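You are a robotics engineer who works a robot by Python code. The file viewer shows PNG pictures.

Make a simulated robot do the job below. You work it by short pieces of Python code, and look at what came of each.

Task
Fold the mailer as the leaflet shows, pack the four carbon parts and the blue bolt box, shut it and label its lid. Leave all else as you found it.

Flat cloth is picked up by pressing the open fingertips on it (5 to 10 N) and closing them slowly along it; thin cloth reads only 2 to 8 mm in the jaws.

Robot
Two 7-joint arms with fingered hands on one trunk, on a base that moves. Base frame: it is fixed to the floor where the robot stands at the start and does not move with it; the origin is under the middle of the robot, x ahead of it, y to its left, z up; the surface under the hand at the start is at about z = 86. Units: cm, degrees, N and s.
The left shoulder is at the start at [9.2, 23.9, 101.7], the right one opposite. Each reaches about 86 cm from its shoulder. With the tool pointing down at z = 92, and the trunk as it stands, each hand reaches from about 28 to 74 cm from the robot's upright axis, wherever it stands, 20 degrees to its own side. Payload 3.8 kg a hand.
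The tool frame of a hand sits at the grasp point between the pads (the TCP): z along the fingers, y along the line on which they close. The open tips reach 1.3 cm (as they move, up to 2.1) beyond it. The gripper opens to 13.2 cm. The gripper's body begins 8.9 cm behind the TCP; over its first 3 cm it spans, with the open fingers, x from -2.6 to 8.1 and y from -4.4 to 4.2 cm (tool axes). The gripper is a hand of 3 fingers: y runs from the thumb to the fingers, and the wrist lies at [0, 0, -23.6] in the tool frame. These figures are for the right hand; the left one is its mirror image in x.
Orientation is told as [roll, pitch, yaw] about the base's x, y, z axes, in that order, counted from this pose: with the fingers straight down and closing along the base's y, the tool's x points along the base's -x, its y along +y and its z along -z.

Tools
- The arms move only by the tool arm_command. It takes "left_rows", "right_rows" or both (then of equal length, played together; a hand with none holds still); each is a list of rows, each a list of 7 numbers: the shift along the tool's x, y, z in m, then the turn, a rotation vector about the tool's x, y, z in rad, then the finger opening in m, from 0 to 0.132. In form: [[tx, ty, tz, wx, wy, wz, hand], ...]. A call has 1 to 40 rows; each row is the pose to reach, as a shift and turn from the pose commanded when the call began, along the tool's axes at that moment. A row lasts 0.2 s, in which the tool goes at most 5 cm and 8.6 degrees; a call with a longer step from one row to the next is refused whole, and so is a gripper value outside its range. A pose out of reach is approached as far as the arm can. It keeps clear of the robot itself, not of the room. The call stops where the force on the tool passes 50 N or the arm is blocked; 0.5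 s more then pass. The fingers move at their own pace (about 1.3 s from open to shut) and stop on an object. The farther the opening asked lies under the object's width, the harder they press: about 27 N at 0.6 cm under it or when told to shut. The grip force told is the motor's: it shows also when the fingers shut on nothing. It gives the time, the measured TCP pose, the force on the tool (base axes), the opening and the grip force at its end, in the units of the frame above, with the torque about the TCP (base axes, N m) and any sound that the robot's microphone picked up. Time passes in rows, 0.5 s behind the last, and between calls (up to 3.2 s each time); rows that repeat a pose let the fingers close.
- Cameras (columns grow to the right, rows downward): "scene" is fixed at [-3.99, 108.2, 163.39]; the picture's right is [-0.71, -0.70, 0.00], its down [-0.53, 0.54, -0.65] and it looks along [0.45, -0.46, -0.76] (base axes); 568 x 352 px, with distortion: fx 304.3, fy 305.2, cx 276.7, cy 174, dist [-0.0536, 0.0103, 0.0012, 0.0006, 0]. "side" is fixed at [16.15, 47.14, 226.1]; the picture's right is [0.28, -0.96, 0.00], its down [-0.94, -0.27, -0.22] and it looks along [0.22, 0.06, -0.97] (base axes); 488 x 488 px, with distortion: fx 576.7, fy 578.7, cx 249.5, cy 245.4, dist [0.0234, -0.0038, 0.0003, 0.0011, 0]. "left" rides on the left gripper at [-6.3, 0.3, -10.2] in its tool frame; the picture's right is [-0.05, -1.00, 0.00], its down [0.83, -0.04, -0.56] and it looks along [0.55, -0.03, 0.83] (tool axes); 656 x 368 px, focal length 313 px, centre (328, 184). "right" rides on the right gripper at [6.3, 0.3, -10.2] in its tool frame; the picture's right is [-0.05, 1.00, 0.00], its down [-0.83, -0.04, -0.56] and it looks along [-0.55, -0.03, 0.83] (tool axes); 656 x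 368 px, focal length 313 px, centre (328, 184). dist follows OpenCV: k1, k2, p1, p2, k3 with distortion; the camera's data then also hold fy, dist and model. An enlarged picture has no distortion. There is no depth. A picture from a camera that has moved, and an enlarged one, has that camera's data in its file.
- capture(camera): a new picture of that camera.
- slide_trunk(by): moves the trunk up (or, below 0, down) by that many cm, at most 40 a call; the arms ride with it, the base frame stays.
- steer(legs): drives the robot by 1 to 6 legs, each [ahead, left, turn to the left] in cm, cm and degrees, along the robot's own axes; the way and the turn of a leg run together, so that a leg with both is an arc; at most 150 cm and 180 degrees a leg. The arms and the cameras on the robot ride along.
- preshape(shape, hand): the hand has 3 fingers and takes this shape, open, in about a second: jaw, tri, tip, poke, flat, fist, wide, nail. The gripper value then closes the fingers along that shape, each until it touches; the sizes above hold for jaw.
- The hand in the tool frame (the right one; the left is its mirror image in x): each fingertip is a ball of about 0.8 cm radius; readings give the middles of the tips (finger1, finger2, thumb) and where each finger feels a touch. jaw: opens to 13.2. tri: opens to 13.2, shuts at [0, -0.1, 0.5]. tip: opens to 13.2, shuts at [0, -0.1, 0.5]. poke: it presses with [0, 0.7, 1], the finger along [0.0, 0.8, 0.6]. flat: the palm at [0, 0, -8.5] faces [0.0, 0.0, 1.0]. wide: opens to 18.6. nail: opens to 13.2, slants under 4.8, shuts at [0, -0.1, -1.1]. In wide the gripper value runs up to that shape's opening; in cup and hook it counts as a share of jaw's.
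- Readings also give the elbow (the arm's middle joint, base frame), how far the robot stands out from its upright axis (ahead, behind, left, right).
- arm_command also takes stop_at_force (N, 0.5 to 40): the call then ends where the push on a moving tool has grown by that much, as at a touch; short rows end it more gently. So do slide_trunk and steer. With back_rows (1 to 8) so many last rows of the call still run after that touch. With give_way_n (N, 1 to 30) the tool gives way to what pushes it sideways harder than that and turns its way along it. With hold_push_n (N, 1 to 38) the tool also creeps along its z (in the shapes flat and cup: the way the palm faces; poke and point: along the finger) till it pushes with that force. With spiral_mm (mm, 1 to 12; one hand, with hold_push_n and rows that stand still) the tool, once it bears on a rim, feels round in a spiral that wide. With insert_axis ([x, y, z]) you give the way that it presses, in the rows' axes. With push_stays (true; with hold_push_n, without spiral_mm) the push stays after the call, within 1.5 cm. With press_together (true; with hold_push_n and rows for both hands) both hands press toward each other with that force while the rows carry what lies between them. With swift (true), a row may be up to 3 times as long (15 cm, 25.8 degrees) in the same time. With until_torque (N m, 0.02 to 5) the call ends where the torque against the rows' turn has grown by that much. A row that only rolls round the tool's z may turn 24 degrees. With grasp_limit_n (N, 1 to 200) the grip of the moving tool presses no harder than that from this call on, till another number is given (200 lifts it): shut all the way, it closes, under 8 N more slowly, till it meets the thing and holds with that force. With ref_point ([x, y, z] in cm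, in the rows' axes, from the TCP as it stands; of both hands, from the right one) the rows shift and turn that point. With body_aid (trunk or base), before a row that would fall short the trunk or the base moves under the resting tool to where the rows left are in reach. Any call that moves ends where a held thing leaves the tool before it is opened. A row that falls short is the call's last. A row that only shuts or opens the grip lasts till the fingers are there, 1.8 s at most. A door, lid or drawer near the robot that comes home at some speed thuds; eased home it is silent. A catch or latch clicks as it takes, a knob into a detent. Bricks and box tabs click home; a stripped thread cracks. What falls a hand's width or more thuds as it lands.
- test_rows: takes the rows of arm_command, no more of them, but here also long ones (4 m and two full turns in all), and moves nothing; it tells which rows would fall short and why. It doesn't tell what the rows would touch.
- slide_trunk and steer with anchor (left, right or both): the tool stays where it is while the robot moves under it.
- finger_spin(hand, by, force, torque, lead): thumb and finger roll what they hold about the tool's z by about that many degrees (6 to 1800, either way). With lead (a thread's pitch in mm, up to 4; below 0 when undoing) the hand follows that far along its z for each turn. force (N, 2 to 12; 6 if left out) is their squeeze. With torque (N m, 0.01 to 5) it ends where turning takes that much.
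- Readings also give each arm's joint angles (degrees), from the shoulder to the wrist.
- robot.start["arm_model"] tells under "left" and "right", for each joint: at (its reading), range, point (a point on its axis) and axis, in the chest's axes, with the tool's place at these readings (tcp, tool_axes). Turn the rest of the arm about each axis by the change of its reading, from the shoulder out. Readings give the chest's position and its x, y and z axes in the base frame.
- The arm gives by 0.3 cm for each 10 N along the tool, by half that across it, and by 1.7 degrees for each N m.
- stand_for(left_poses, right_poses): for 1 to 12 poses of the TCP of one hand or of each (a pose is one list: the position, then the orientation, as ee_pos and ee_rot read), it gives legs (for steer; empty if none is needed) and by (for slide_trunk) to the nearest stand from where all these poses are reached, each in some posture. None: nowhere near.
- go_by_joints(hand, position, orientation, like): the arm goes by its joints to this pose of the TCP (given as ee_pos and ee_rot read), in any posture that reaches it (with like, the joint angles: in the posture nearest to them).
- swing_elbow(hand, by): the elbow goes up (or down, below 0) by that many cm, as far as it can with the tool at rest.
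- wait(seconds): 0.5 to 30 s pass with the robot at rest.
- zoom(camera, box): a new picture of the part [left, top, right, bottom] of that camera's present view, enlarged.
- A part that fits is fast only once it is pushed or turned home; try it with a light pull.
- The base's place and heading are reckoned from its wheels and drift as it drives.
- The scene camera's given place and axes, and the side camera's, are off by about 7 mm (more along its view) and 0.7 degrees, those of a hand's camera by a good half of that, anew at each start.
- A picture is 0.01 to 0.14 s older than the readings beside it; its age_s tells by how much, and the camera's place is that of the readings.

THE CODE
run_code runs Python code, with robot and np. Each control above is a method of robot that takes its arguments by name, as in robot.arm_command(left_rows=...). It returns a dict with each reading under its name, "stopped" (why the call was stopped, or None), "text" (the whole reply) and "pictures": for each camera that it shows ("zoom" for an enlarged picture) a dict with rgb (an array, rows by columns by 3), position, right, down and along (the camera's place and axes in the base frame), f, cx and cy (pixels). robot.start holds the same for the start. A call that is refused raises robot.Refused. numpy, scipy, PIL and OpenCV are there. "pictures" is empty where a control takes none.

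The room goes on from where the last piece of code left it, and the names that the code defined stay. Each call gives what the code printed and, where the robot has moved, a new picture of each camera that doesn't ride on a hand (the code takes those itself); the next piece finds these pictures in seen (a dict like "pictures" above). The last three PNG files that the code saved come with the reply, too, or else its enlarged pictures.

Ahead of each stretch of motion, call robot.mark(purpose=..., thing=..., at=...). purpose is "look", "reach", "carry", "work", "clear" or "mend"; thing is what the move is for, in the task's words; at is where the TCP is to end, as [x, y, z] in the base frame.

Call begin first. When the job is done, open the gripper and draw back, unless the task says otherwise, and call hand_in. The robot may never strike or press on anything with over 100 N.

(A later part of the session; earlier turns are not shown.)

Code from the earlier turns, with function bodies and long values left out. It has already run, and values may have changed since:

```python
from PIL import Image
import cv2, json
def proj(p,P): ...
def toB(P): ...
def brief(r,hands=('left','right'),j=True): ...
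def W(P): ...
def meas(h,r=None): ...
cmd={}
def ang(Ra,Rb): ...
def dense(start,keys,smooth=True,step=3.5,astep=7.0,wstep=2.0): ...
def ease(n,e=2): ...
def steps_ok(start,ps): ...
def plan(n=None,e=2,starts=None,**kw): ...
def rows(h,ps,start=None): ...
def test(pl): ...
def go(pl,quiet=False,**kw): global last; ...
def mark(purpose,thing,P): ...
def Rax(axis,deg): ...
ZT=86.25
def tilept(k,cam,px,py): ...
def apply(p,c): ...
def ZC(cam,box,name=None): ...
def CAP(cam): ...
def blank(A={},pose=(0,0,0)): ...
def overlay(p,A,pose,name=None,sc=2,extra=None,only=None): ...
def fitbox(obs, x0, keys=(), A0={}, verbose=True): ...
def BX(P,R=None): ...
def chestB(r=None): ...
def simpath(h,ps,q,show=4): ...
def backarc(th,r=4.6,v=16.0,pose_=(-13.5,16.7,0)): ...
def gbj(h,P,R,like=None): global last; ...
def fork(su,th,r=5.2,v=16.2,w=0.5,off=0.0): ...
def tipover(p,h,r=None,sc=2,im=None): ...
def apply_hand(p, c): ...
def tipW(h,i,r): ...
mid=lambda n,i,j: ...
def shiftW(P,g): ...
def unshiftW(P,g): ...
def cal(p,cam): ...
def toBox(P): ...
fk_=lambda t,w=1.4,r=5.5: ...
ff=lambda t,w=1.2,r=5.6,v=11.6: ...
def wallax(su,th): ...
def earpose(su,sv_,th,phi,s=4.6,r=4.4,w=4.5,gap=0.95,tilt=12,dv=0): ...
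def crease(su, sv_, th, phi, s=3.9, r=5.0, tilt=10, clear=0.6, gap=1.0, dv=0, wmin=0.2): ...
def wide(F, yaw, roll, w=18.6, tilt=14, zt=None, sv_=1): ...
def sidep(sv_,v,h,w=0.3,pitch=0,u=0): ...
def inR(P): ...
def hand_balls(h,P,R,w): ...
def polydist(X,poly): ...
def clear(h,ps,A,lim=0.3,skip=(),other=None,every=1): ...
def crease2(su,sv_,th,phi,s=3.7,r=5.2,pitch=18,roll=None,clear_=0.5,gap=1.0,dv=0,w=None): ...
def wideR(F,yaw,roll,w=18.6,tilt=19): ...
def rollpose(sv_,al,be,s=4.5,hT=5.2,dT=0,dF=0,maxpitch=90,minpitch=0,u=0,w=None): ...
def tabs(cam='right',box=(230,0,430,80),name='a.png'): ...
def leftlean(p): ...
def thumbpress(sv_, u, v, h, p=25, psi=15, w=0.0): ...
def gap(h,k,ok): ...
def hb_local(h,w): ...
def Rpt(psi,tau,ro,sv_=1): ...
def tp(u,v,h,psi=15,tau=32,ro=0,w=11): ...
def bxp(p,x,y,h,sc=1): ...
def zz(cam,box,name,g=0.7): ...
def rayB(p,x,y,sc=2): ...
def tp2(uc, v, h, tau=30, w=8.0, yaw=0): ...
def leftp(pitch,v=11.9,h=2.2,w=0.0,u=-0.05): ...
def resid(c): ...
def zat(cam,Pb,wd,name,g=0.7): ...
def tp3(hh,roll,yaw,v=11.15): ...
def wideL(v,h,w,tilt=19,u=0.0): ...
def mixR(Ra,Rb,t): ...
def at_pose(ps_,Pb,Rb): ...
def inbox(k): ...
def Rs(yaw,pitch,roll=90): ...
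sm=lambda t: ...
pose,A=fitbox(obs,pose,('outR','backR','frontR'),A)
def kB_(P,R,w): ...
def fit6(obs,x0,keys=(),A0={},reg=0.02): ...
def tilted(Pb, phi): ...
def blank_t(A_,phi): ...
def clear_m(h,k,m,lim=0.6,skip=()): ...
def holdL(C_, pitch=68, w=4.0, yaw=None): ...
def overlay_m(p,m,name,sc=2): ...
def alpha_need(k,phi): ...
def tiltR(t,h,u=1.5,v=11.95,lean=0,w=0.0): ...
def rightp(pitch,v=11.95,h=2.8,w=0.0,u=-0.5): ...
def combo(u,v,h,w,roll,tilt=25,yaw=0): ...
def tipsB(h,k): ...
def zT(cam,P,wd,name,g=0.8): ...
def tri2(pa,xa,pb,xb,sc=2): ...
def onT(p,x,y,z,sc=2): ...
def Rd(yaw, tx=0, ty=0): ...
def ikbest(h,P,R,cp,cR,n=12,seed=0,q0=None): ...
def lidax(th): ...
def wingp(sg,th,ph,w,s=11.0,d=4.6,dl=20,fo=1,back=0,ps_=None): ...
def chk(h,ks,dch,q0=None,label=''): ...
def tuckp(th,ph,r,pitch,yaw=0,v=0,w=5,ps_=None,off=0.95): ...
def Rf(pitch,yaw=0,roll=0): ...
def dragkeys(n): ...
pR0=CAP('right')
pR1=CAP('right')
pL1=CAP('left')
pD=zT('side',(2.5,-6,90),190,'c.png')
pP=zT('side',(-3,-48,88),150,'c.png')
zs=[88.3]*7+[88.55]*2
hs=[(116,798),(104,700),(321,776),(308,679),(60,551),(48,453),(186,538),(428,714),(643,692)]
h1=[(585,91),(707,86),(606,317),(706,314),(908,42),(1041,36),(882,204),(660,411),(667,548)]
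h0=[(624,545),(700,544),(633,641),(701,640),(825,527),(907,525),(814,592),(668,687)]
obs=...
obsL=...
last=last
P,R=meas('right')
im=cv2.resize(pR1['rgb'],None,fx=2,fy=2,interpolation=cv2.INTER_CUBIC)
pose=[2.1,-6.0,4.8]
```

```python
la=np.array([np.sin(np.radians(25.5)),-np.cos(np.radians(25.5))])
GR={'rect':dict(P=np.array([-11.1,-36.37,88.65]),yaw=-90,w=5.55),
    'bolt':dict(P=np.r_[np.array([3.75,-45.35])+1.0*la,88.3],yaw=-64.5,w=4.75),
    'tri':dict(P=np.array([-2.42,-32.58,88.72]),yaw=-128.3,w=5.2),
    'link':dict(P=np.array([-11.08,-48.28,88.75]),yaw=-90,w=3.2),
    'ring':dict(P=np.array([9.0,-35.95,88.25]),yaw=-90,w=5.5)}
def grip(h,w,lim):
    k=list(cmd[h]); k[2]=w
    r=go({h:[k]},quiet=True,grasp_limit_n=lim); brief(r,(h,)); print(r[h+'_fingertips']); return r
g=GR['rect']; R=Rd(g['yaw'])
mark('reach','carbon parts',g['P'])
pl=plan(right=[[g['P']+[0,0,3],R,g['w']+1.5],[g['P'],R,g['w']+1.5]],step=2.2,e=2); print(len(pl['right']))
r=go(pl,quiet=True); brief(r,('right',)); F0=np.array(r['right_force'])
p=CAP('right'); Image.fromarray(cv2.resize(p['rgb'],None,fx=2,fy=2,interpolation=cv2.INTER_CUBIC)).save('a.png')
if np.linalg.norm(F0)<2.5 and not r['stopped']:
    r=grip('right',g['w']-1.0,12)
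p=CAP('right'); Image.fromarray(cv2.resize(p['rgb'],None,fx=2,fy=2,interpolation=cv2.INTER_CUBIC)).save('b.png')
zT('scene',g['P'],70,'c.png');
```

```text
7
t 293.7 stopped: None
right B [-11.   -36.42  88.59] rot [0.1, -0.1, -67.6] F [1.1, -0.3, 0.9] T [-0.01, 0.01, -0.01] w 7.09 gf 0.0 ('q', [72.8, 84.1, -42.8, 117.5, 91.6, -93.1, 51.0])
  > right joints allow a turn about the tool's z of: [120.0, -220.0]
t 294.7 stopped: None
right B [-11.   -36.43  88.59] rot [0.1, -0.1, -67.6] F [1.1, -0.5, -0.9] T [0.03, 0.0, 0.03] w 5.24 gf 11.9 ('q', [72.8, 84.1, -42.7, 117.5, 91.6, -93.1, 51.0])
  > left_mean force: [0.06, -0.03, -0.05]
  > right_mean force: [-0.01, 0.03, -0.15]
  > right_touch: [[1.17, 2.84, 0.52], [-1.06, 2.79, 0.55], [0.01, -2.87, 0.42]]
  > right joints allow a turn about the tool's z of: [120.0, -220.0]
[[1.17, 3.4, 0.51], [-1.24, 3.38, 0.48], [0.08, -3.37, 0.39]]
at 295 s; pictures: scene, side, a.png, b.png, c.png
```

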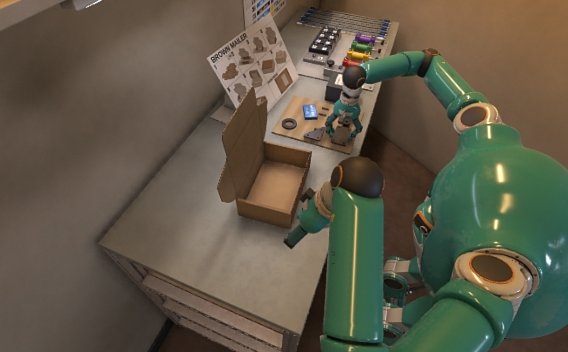

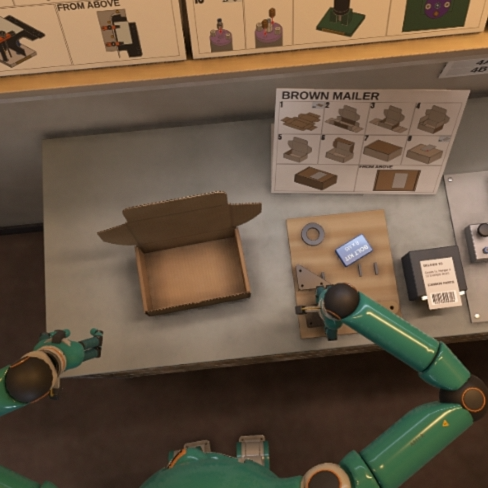

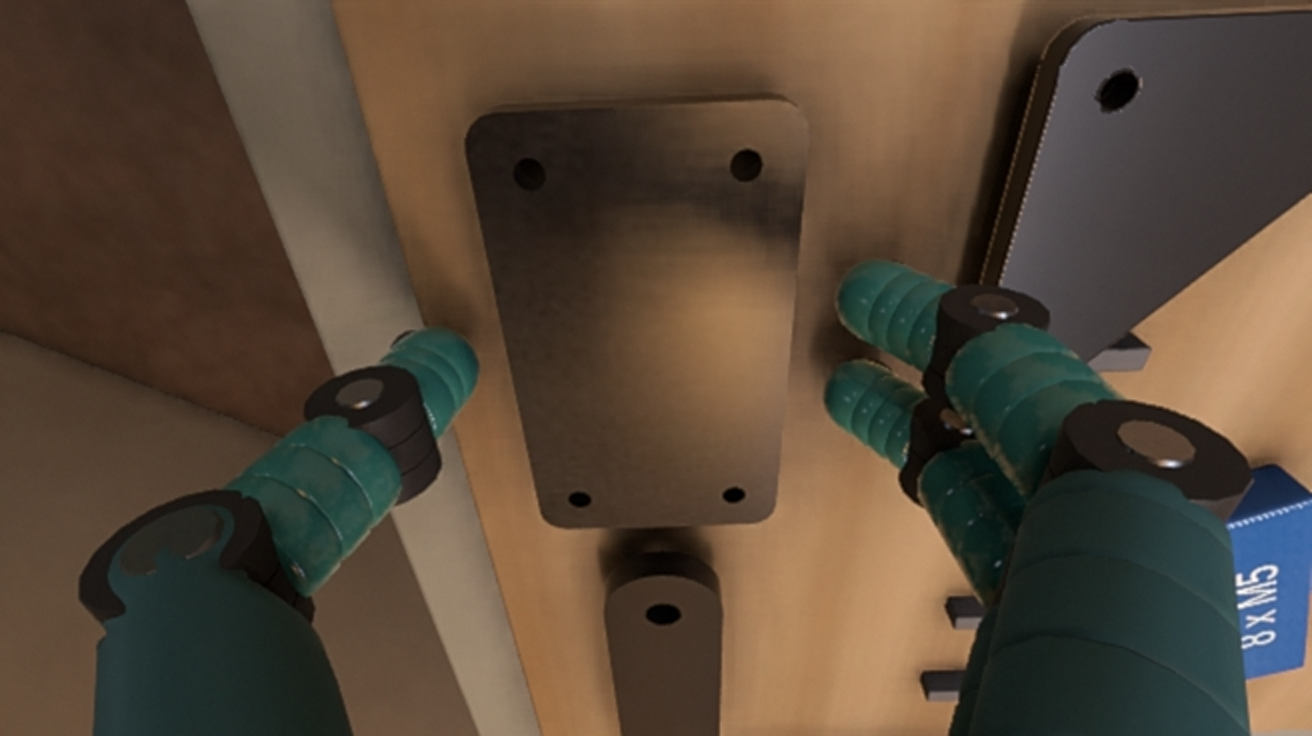

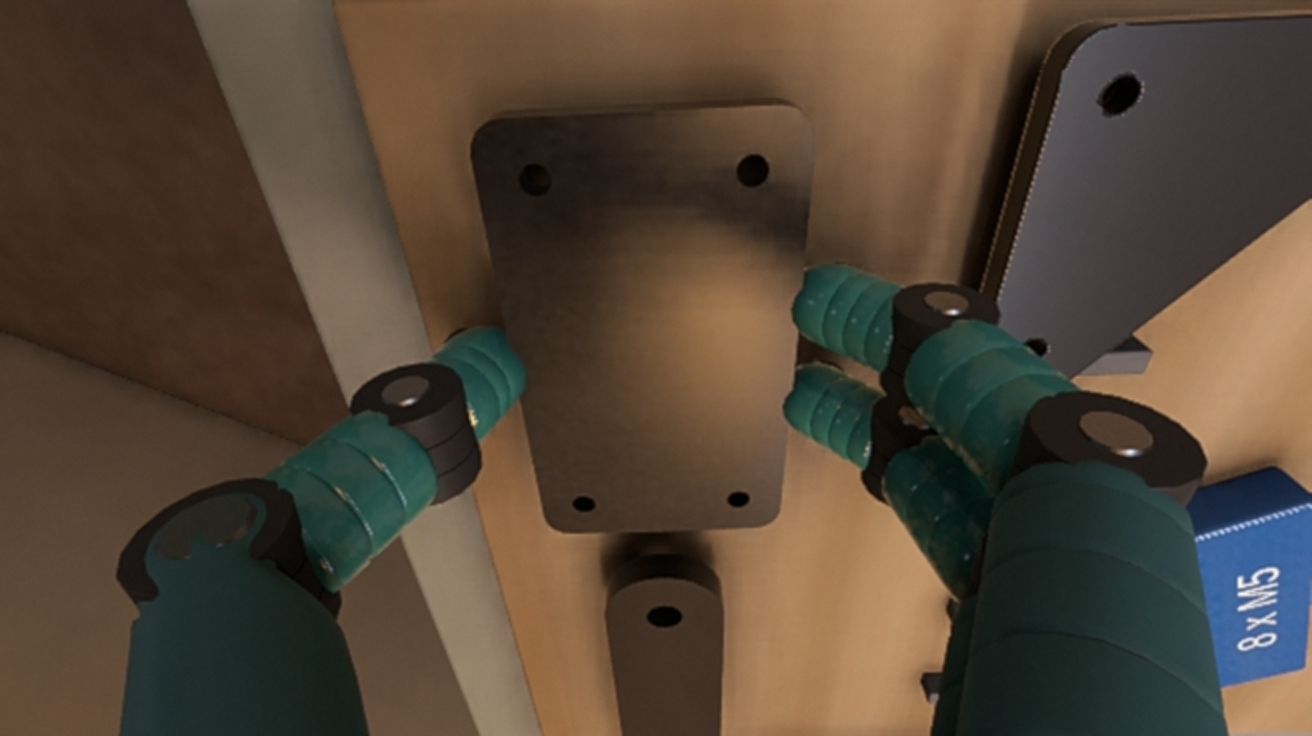

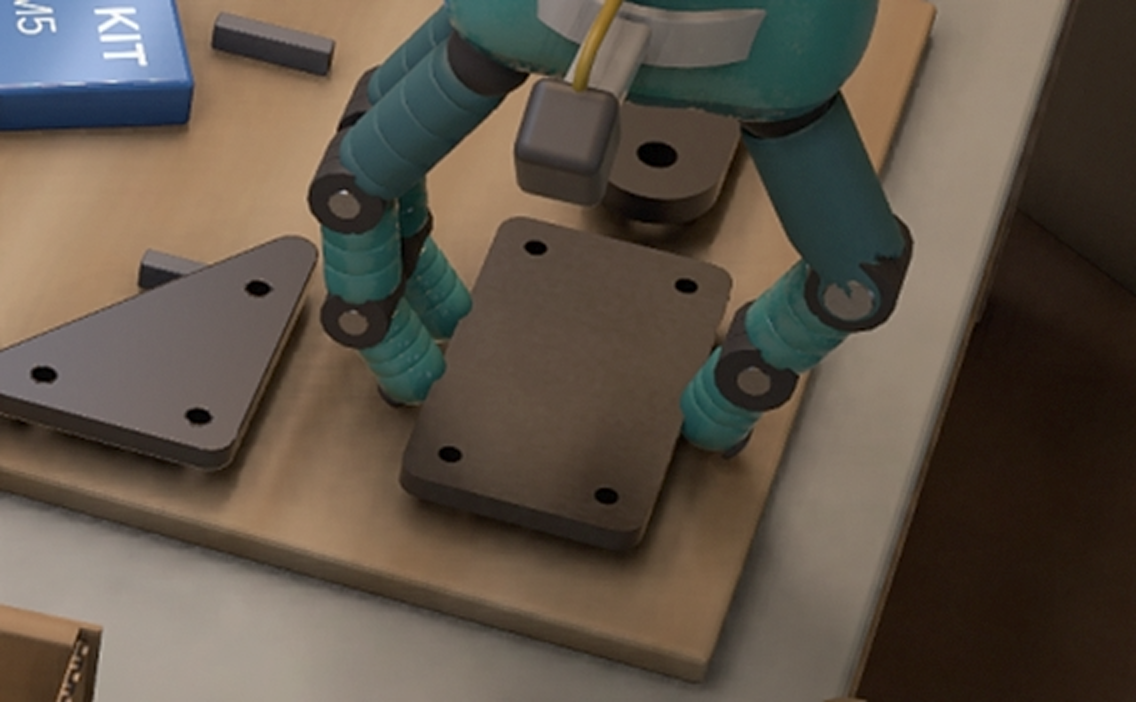

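```python
def carry_keys(P0,R0_,w,Pb,yawb=-90):
    Pe=BX(Pb); Re=Rd(yawb+pose[2]); zc=ZT+12.2
    top=np.array([Pe[0],Pe[1],zc]); d=top-P0; d[2]=0; L=np.linalg.norm(d); d/=L
    ks=[[P0+[0,0,2.5],R0_,w],[np.array([*(P0+d*3.5)[:2],zc-2.6]),mixR(R0_,Re,0.12),w],[np.array([*(P0+d*9)[:2],zc]),mixR(R0_,Re,0.33),w],
        [top-d*5,mixR(R0_,Re,0.93),w],[top-[0,0,2.2]-d*0.6,Re,w],[Pe+[0,0,4.0],Re,w],[Pe+[0,0,1.0],Re,w],[Pe,Re,w]]
    return ks
def partclear(ps,half,lim=0.8,off=(0,0)):
    m={n:p for n,p in blank(A,pose).items() if n in('front','back','outL','outR','inL','inR','lid','wingR')}; worst=(9,None)
    for i,(P,R,w) in enumerate(ps):
        X=np.array([P+R@np.array([off[0]+a*half[0],off[1]+b*half[1],1.3]) for a in np.linspace(-1,1,7) for b in np.linspace(-1,1,5)])
        for n,poly in m.items():
            d=polydist(X,poly).min()
            if d<worst[0]: worst=(round(d,2),n,i)
    return worst
ks=carry_keys(cmd['right'][0],cmd['right'][1],cmd['right'][2],(0.2,5.0,1.58))
pl=plan(right=ks,e=4,step=3.5); n=len(pl['right']); print(n,[toBox(k[0]).round(1) for k in pl['right'][-6:]])
clear('right',[[k[0],k[1],6.4] for k in pl['right']],A,lim=0.9,other=cmd['left'],skip=('table','base')); print(partclear(pl['right'],(4.8,2.8)))
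r=test(pl)
```

```text
19 [array([-0.5,  3.4, 11.1]), array([0.1, 4.8, 8.7]), array([0.2, 5. , 5.7]), array([0.2, 5. , 3.6]), array([0.2, 5. , 2.3]), array([0.2, 5. , 1.6])]
right 18 [0.2 5.  1.6] ['table/thtip 0.3']
(np.float64(1.77), 'inL', 15)
19 rows: every row is in reach
right fingertips at the last pose, as now bent (base frame): [[37.8, 73.9, 87.1], [38.8, 71.8, 87.1], [32.2, 69.7, 87.3]]
at 295 s; pictures: scene, side
```

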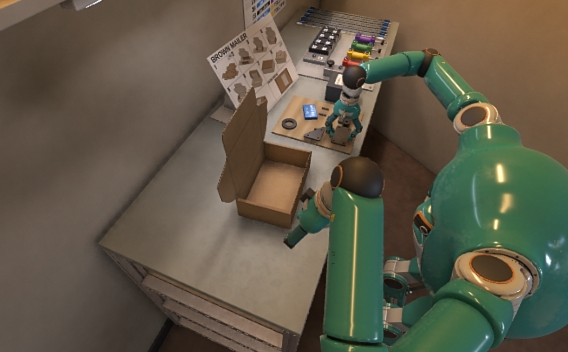

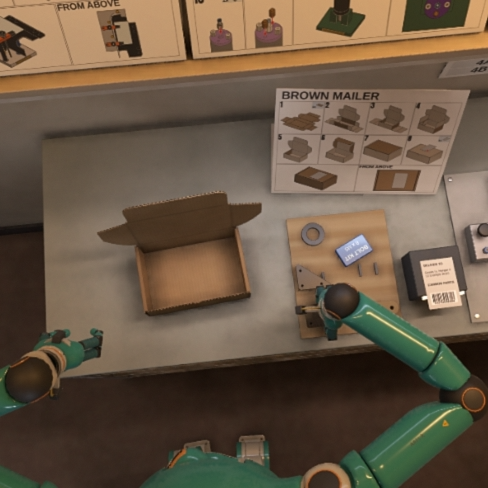

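```python
pl=plan(right=ks,e=4,step=3.0)
mark('carry','carbon parts',ks[-1][0])
r=go(pl,quiet=True,grasp_limit_n=12); brief(r,('right',)); print(toBox(meas('right')[0]))
def snap(cam,name,ov=False):
    p=CAP(cam)
    if ov: overlay(p,A,pose,name)
    else: Image.fromarray(cv2.resize(p['rgb'],None,fx=2,fy=2,interpolation=cv2.INTER_CUBIC)).save(name)
    return p
p=snap('right','a.png',True); zat('scene',(0,3,3),90,'b.png');
```

```text
t 299.4 stopped: None
right B [ 1.85 -0.94 87.7 ] rot [-0.2, -0.1, -62.9] F [1.1, -0.3, 0.8] T [0.03, -0.08, -0.02] w 5.13 gf 12.0 ('q', [111.4, 22.9, -71.8, 61.4, 87.9, -91.4, 56.6])
  > right_touch: [[1.22, 2.89, 0.62], [-1.05, 2.91, 0.64], [0.03, -2.88, 0.4]]
  > right joints allow a turn about the tool's z of: [110.0, -220.0]
[0.18 5.07 1.45]
at 299 s; pictures: scene, side, a.png, b.png
```

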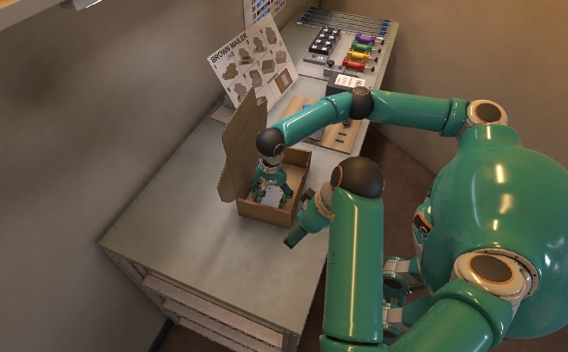

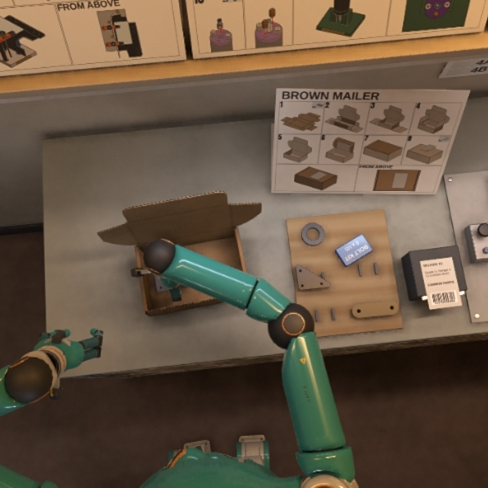

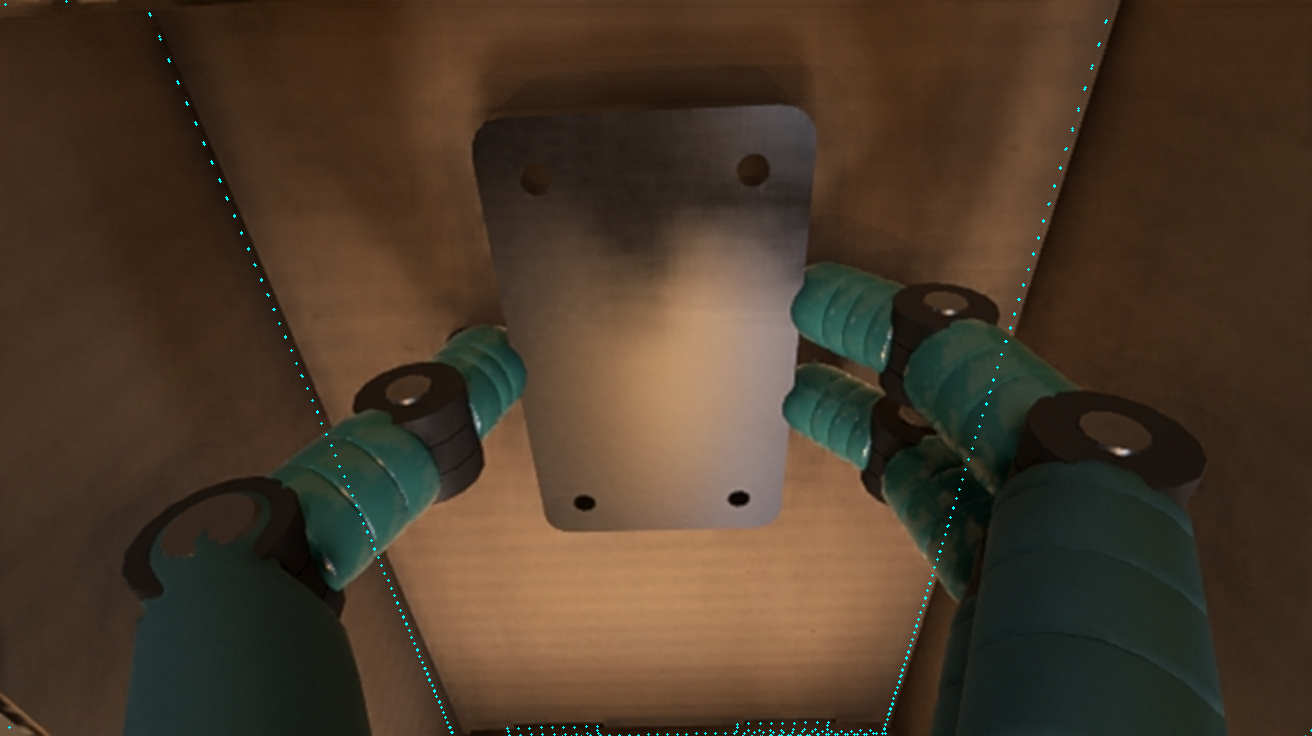

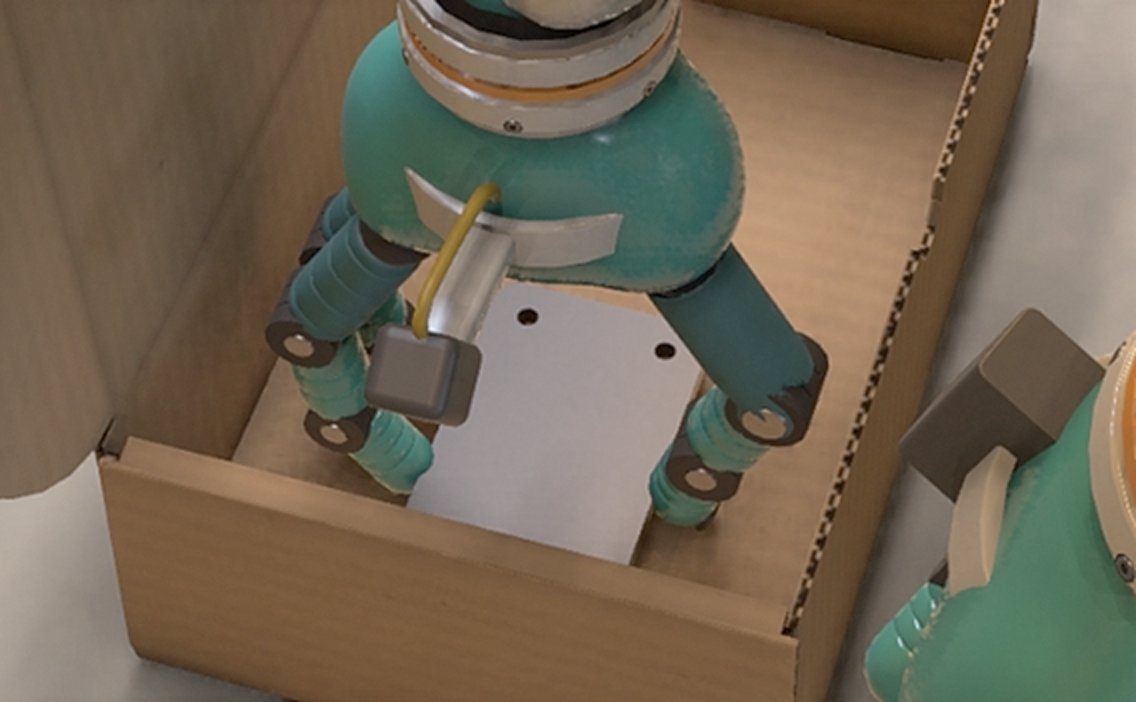

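```python
GR['bolt']['P'][2]=88.4
def fetch_keys(g,wrel,wo=1.3):
    P0,R0_,w0=cmd['right']; Pe=g['P']; Re=Rd(g['yaw']); zc=ZT+11.8; w=g['w']+wo
    top=np.array([Pe[0],Pe[1],zc]); d=top-P0; d[2]=0; L=np.linalg.norm(d); d/=L
    return [[P0+[0,0,2.0],R0_,wrel],[np.array([*P0[:2],ZT+7.5]),R0_,wrel],[np.array([*(P0+d*2.0)[:2],zc-1.0]),R0_,wrel],[np.array([*(P0+d*7)[:2],zc]),mixR(R0_,Re,0.1),(wrel+w)/2],
        [top-d*8-[0,0,0.5],mixR(R0_,Re,0.8),w],[top-[0,0,4]-d*1.0,Re,w],[Pe+[0,0,3.0],Re,w],[Pe+[0,0,1.0],Re,w],[Pe,Re,w]]
def release_fetch(name,wrel,thing,dry=True,wo=1.3):
    g=GR[name]; k0=[cmd['right'][0],cmd['right'][1],wrel]
    ks=fetch_keys(g,wrel,wo); pl=plan(right=ks,e=3,step=3.3,starts={'right':k0})
    wm=(cmd['right'][2]+wrel)/2
    pl['right']=[[k0[0],k0[1],wm+0.2],k0]+pl['right']
    if dry:
        print(len(pl['right'])); clear('right',pl['right'],A,lim=0.7,other=cmd['left'],skip=('base',)); return pl
    i=int(np.argmax([toBox(k[0])[2]>9.5 for k in pl['right']]))
    mark('reach',thing,g['P']); r=go(pl,quiet=True); brief(r,('right',)); print('off',meas('right')[0]-g['P']); return r
pl=release_fetch('bolt',6.3,'blue bolt box')
print([k[0].round(1) for k in pl['right']])
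```

```text
23
right 0 [0.2 5.  1.6] ['table/thtip 0.3']
right 1 [0.2 5.  1.6] ['table/thtip 0.3']
[array([ 1.9, -1. , 87.8]), array([ 1.9, -1. , 87.8]), array([ 1.9, -1. , 88.6]), array([ 1.9, -1. , 90.3]), array([ 1.9, -1. , 92.8]), array([ 1.9, -1.9, 96. ]), array([ 2.1, -4.4, 97.5]), array([ 2.2, -7.8, 98. ]), array([  2.4, -11.1,  98. ]), array([  2.6, -14.4,  98. ]), array([  2.7, -17.7,  98. ]), array([  2.9, -21. ,  98. ]), array([  3.1, -24.4,  97.9]), array([  3.2, -27.7,  97.9]), array([  3.4, -30.9,  97.8]), array([  3.6, -34.1,  97.7]), array([  3.7, -37.3,  97.6]), array([  3.9, -40.5,  97.1]), array([  4. , -43.7,  95.5]), array([  4.2, -45.7,  93.3]), array([  4.2, -46.3,  90.9]), array([  4.2, -46.3,  89.2]), array([  4.2, -46.3,  88.4])]
at 299 s; pictures: none, as the robot has not moved
```

```python
def release_fetch(name,wrel,thing,prev,dry=False,wo=1.3):
    g=GR[name]; k0=[cmd['right'][0],cmd['right'][1],wrel]
    ks=fetch_keys(g,wrel,wo); pl=plan(right=ks,e=3,step=3.2,starts={'right':k0})
    if dry:
        print(len(pl['right'])); clear('right',pl['right'],A,lim=0.7,other=cmd['left'],skip=('base',)); return pl
    mark('clear',prev,k0[0]); r=go({'right':[k0]},quiet=True); print('released w',r['right_gripper_width'],r['right_touch'],r['stopped'],r.get('heard'))
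    mark('reach',thing,g['P']); r=go(pl,quiet=True); brief(r,('right',)); print('off',meas('right')[0]-g['P']); return r
r=release_fetch('bolt',6.3,'blue bolt box','carbon parts')
snap('right','a.png')
if not r['stopped'] and np.linalg.norm(r['right_force'])<3 and all(t is None or t=='-' for t in r['right_touch']):
    r=grip('right',GR['bolt']['w']-1.0,12)
else: print(r['right_touch'])
snap('right','b.png'); zat('side',(0,0,3),150,'c.png');
```

```text
released w 6.26 [[1.15, 4.12, 1.43], [-1.11, 4.08, 1.38], None] None None
t 305.5 stopped: None
right B [  4.1  -46.34  88.47] rot [-0.1, 0.1, -42.4] F [-0.3, -0.2, 0.4] T [0.0, -0.03, 0.0] w 6.08 gf 0.0 ('q', [92.8, 72.8, -64.0, 69.4, 91.6, -90.5, -7.8])
  > right_touch: [[0.95, 3.99, 1.48], -, -]
  > right joints allow a turn about the tool's z of: [180.0, -160.0]
off [-0.08 -0.09  0.07]
[[0.95, 3.99, 1.48], None, None]
at 305 s; pictures: scene, side, a.png, b.png, c.png
```

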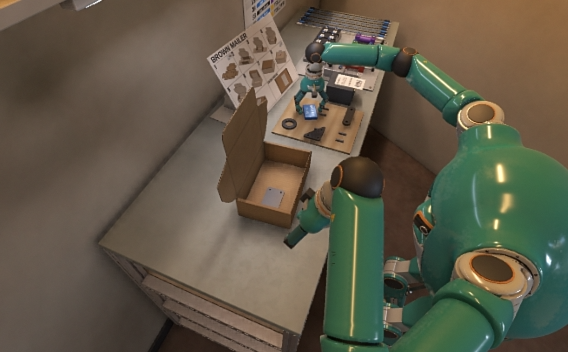

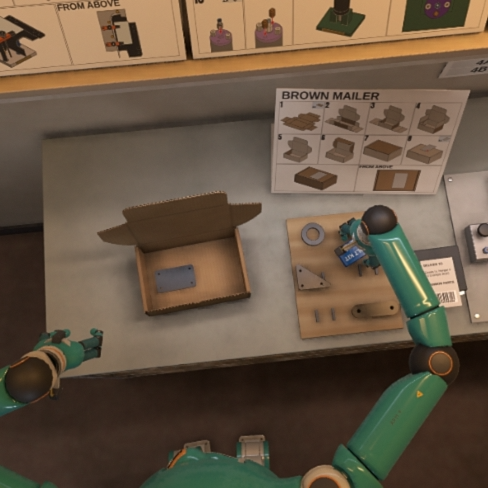

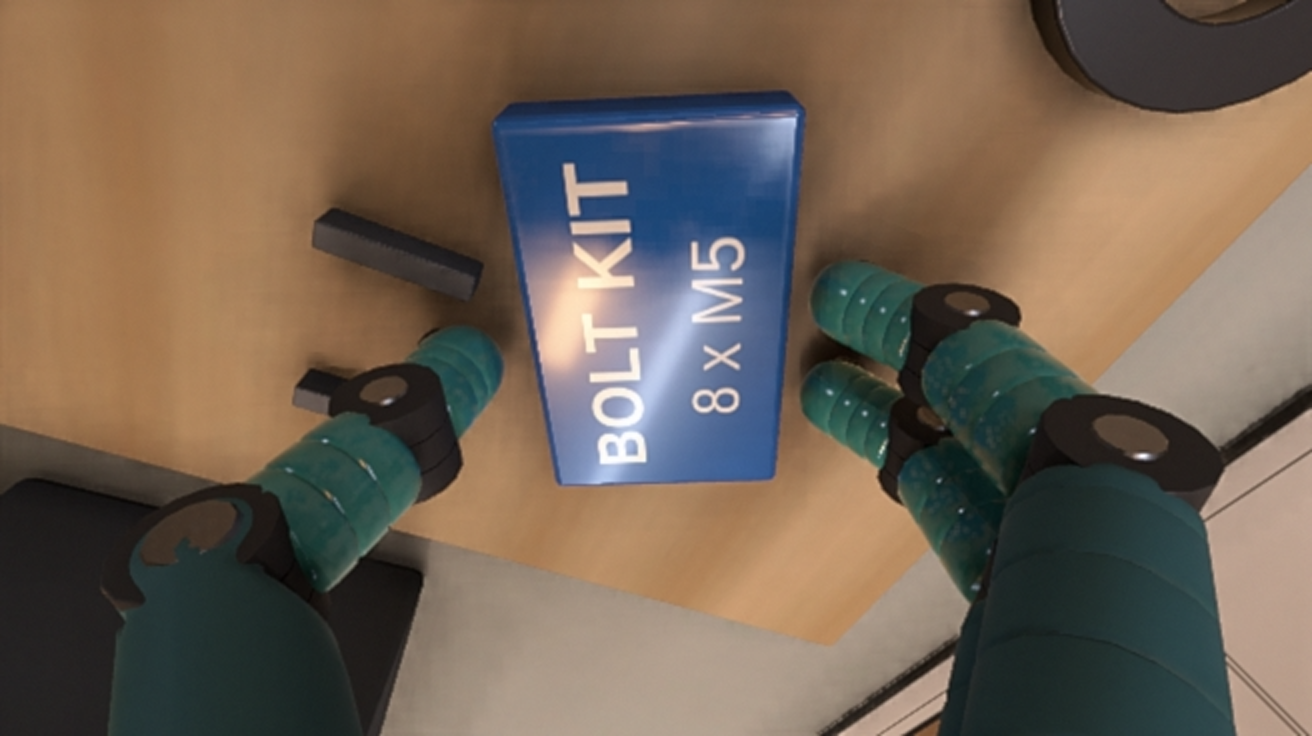

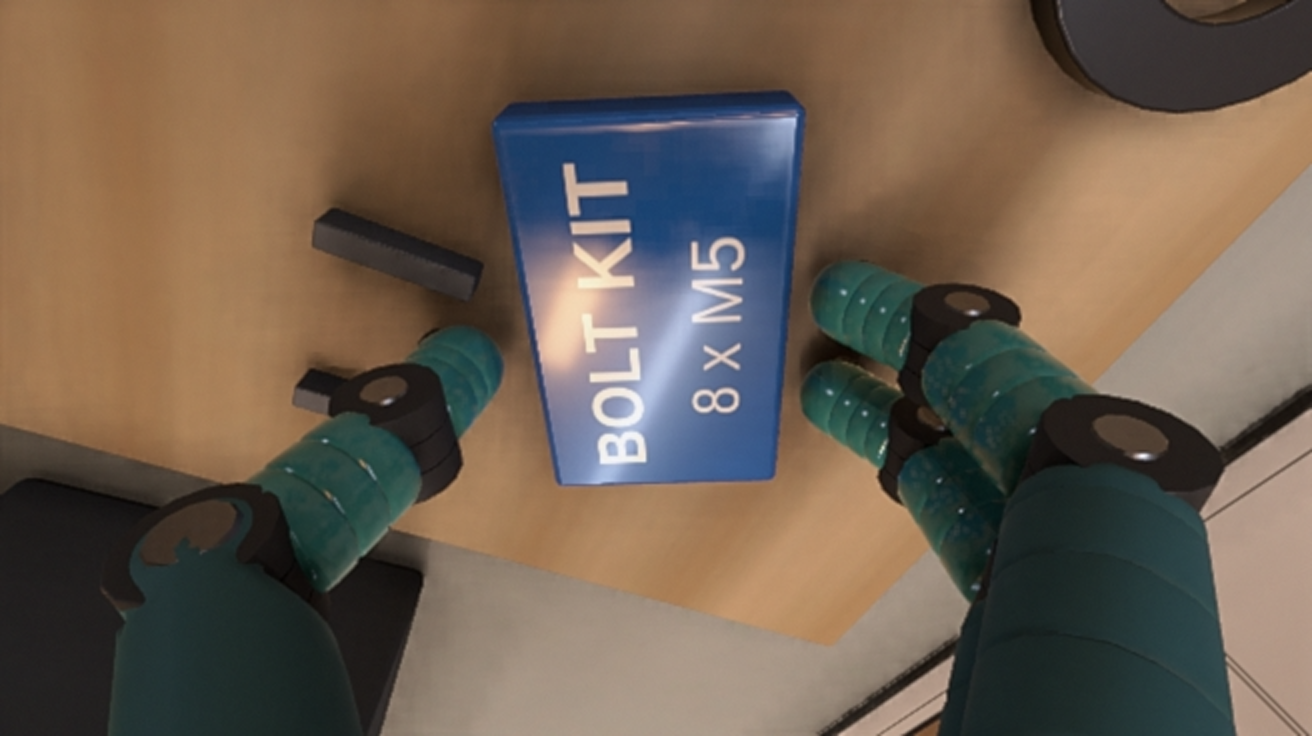

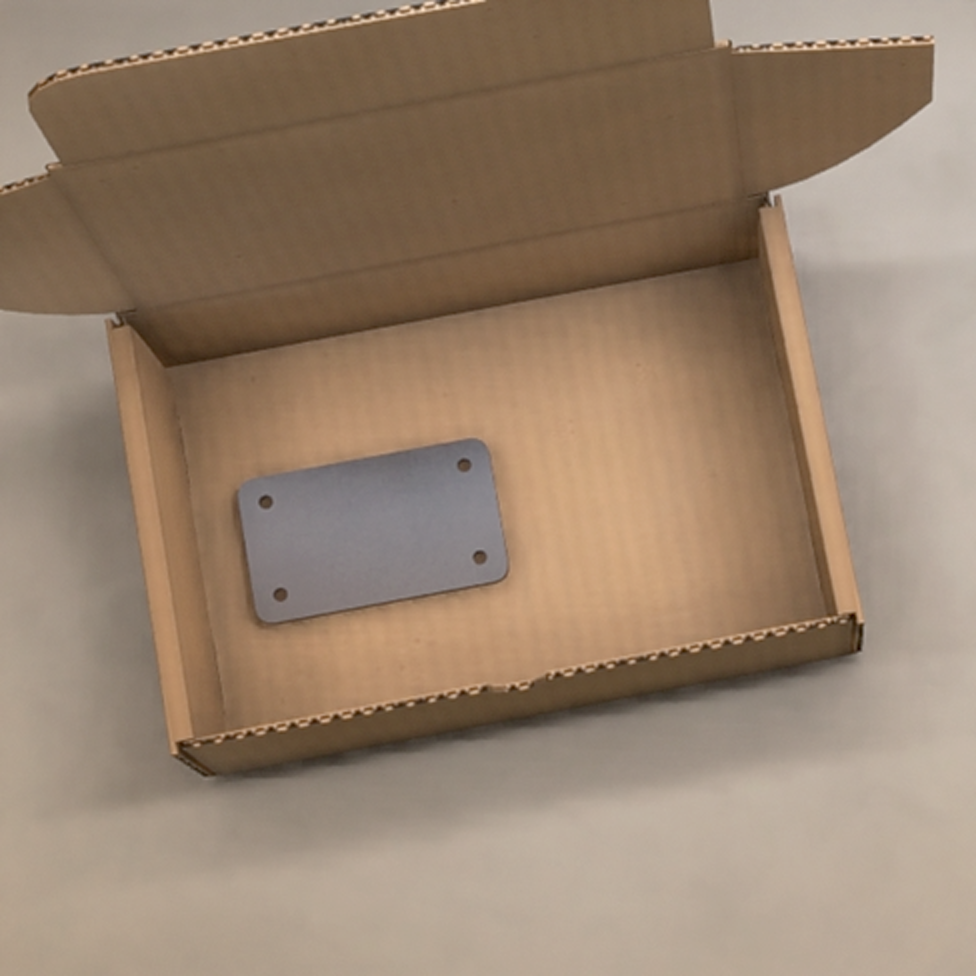

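```python
def carry(thing,Pb,half,wchk,yawb=-90,off=(0,0),lim=12):
    ks=carry_keys(cmd['right'][0],cmd['right'][1],cmd['right'][2],Pb,yawb)
    pl=plan(right=ks,e=4,step=3.0)
    clear('right',[[k[0],k[1],wchk] for k in pl['right']],A,lim=0.7,other=cmd['left'],skip=('table','base')); pc=partclear(pl['right'],half,off=off); print(len(pl['right']),'part clear',pc)
    assert pc[0]>0.8
    mark('carry',thing,ks[-1][0]); r=go(pl,quiet=True,grasp_limit_n=lim); brief(r,('right',)); print(toBox(meas('right')[0])); return r
r=grip('right',GR['bolt']['w']-1.0,12)
if all(t is not None for t in r['right_touch']) and abs(r['right_gripper_width']-4.5)<0.5:
    r=carry('blue bolt box',(0.2,-5.75,1.66),(4.0,2.4),5.5,off=(1,0))
snap('right','a.png',True); zat('scene',(0,-3,3),90,'b.png');
```

```text
t 306.4 stopped: None
right B [  4.1  -46.35  88.45] rot [-0.1, 0.1, -42.4] F [1.0, 0.1, 0.3] T [-0.01, -0.03, 0.01] w 4.66 gf 11.8 ('q', [92.8, 72.8, -64.0, 69.4, 91.6, -90.5, -7.7])
  > left_mean force: [0.1, 0.05, 0.11]
  > right_mean force: [0.13, 0.19, 0.22]
  > right_touch: [[1.07, 2.48, 0.55], [-1.09, 2.43, 0.45], [0.0, -2.48, 0.41]]
  > right joints allow a turn about the tool's z of: [180.0, -160.0]
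[[1.19, 3.13, 0.6], [-1.22, 3.07, 0.49], [-0.03, -3.09, 0.42]]
right 20 [ 0.2 -5.8  1.7] ['table/thtip 0.4']
21 part clear (np.float64(2.39), 'inR', 15)
t 311.0 stopped: None
right B [  2.77 -11.77  87.74] rot [-0.1, -0.1, -62.9] F [0.6, -0.6, 0.2] T [0.02, -0.05, 0.01] w 4.58 gf 11.9 ('q', [106.0, 39.0, -69.8, 74.7, 87.8, -92.2, 53.0])
  > right_touch: [[1.2, 2.61, 0.57], [-1.16, 2.51, 0.46], [0.0, -2.49, 0.43]]
  > right joints allow a turn about the tool's z of: [120.0, -220.0]
[ 0.18 -5.81  1.49]
at 311 s; pictures: scene, side, a.png, b.png
```

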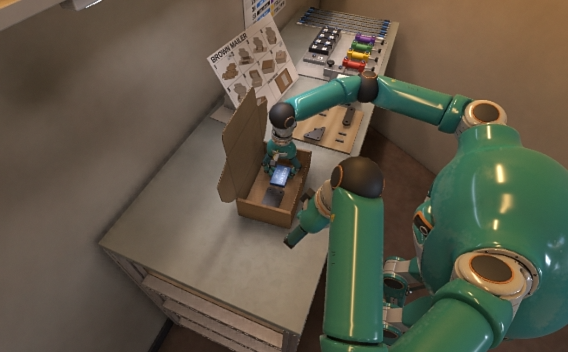

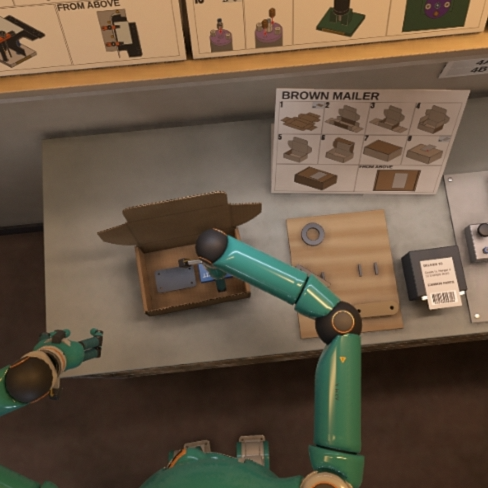

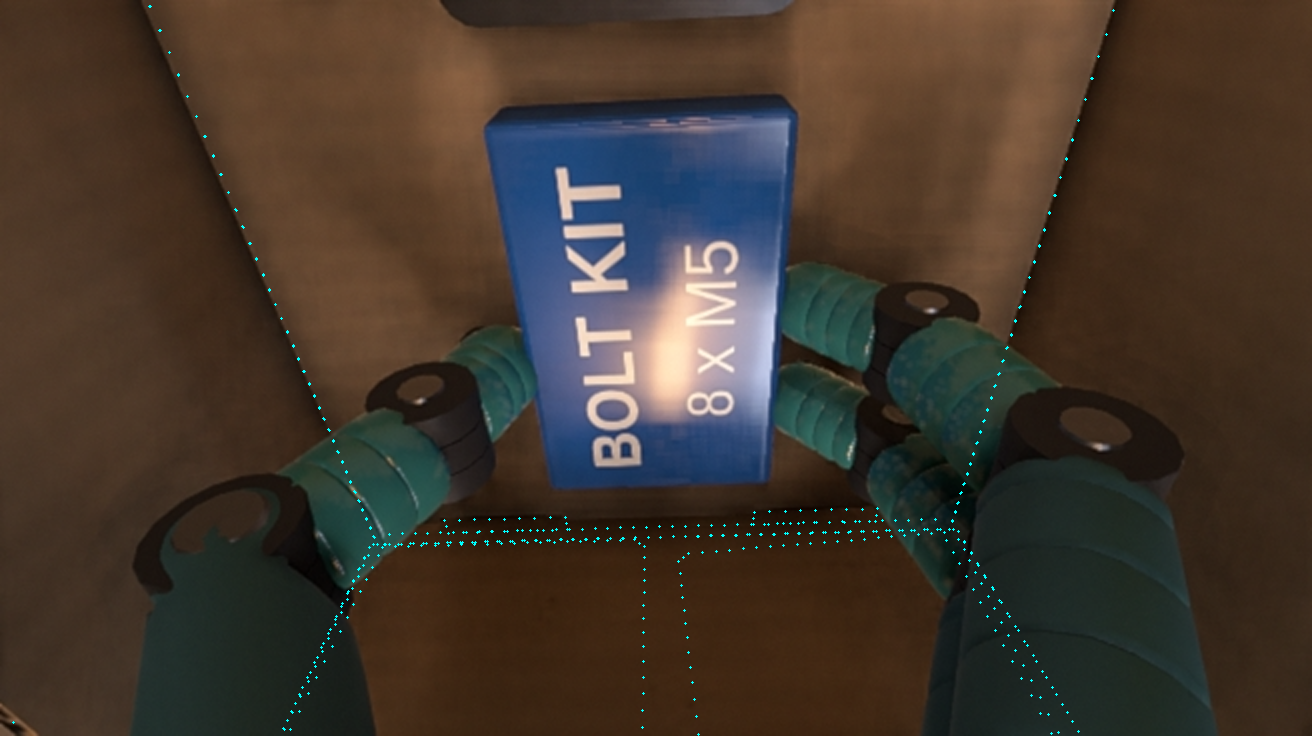

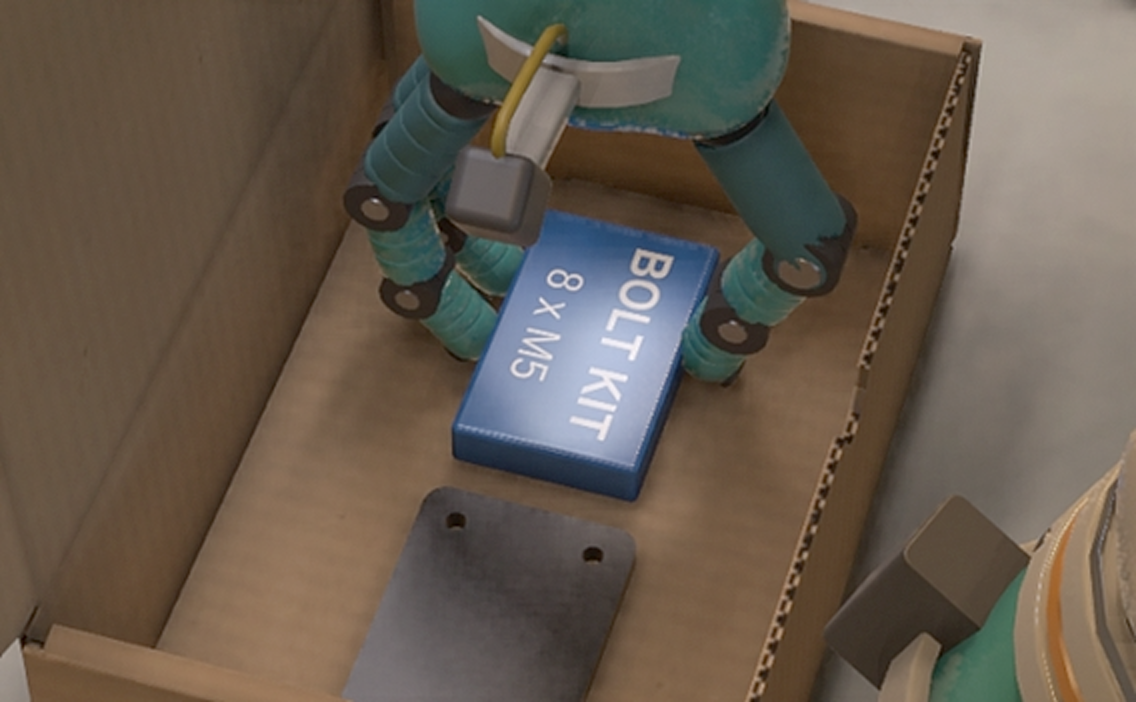

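```python
GR['tri']['P'][2]=88.68
pl=release_fetch('tri',5.6,'carbon parts','blue bolt box',dry=True,wo=1.1)
r=release_fetch('tri',5.6,'carbon parts','blue bolt box',wo=1.1)
p=snap('right','a.png'); zT('scene',GR['tri']['P'],60,'b.png');
```

```text
17
Traceback (most recent call last):
  File "code160", line 3, in <module>
    r=release_fetch('tri',5.6,'carbon parts','blue bolt box',wo=1.1)
  File "code158", line 6, in release_fetch
    mark('clear',prev,k0[0]); r=go({'right':[k0]},quiet=True); print('released w',r['right_gripper_width'],r['right_touch'],r['stopped'],r.get('heard'))
                                                                                                           ~^^^^^^^^^^^^^^^
KeyError: 'right_touch'
at 312 s; pictures: scene, side
```

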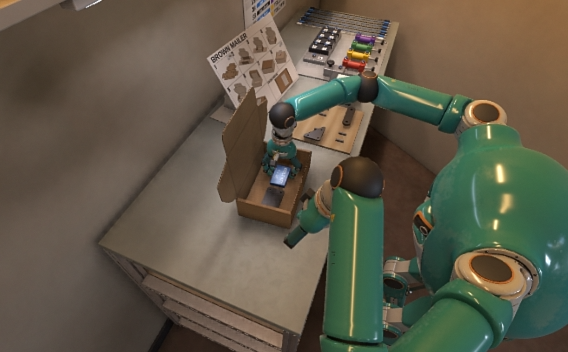

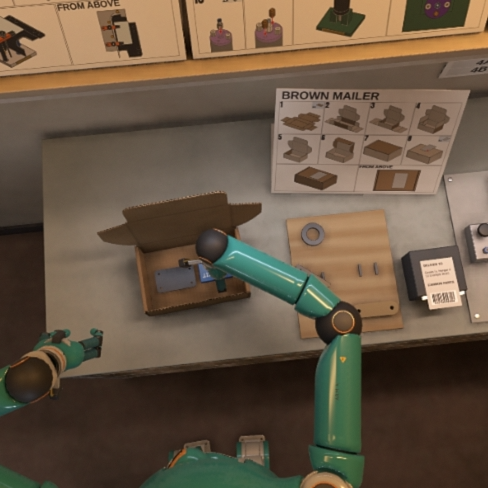

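```python
print(last['right_gripper_width'],cmd['right'][2])
def release_fetch(name,wrel,thing,prev,dry=False,wo=1.3):
    g=GR[name]; k0=[cmd['right'][0],cmd['right'][1],wrel]
    ks=fetch_keys(g,wrel,wo); pl=plan(right=ks,e=3,step=3.2,starts={'right':k0})
    if dry:
        print(len(pl['right'])); clear('right',pl['right'],A,lim=0.7,other=cmd['left'],skip=('base',)); return pl
    if abs(cmd['right'][2]-wrel)>0.01:
        mark('clear',prev,k0[0]); r=go({'right':[k0]},quiet=True); print('released w',r['right_gripper_width'],r.get('right_touch'),r['stopped'],r.get('heard'))
    mark('reach',thing,g['P']); r=go(pl,quiet=True); brief(r,('right',)); print('off',meas('right')[0]-g['P']); return r
r=release_fetch('tri',5.6,'carbon parts','blue bolt box',wo=1.1)
p=snap('right','a.png'); zT('scene',GR['tri']['P'],60,'b.png');
```

```text
5.46 5.6
t 315.8 stopped: None
right B [ -2.49 -32.7   88.43] rot [-0.1, 0.0, -105.8] F [0.9, -0.2, -0.6] T [-0.03, -0.02, 0.02] w 6.26 gf 0.1 ('q', [94.5, 72.7, -65.8, 98.4, 92.3, -89.2, 85.1])
  > right joints allow a turn about the tool's z of: [80.0, -250.0]
off [-0.07 -0.12 -0.25]
at 316 s; pictures: scene, side, a.png, b.png
```

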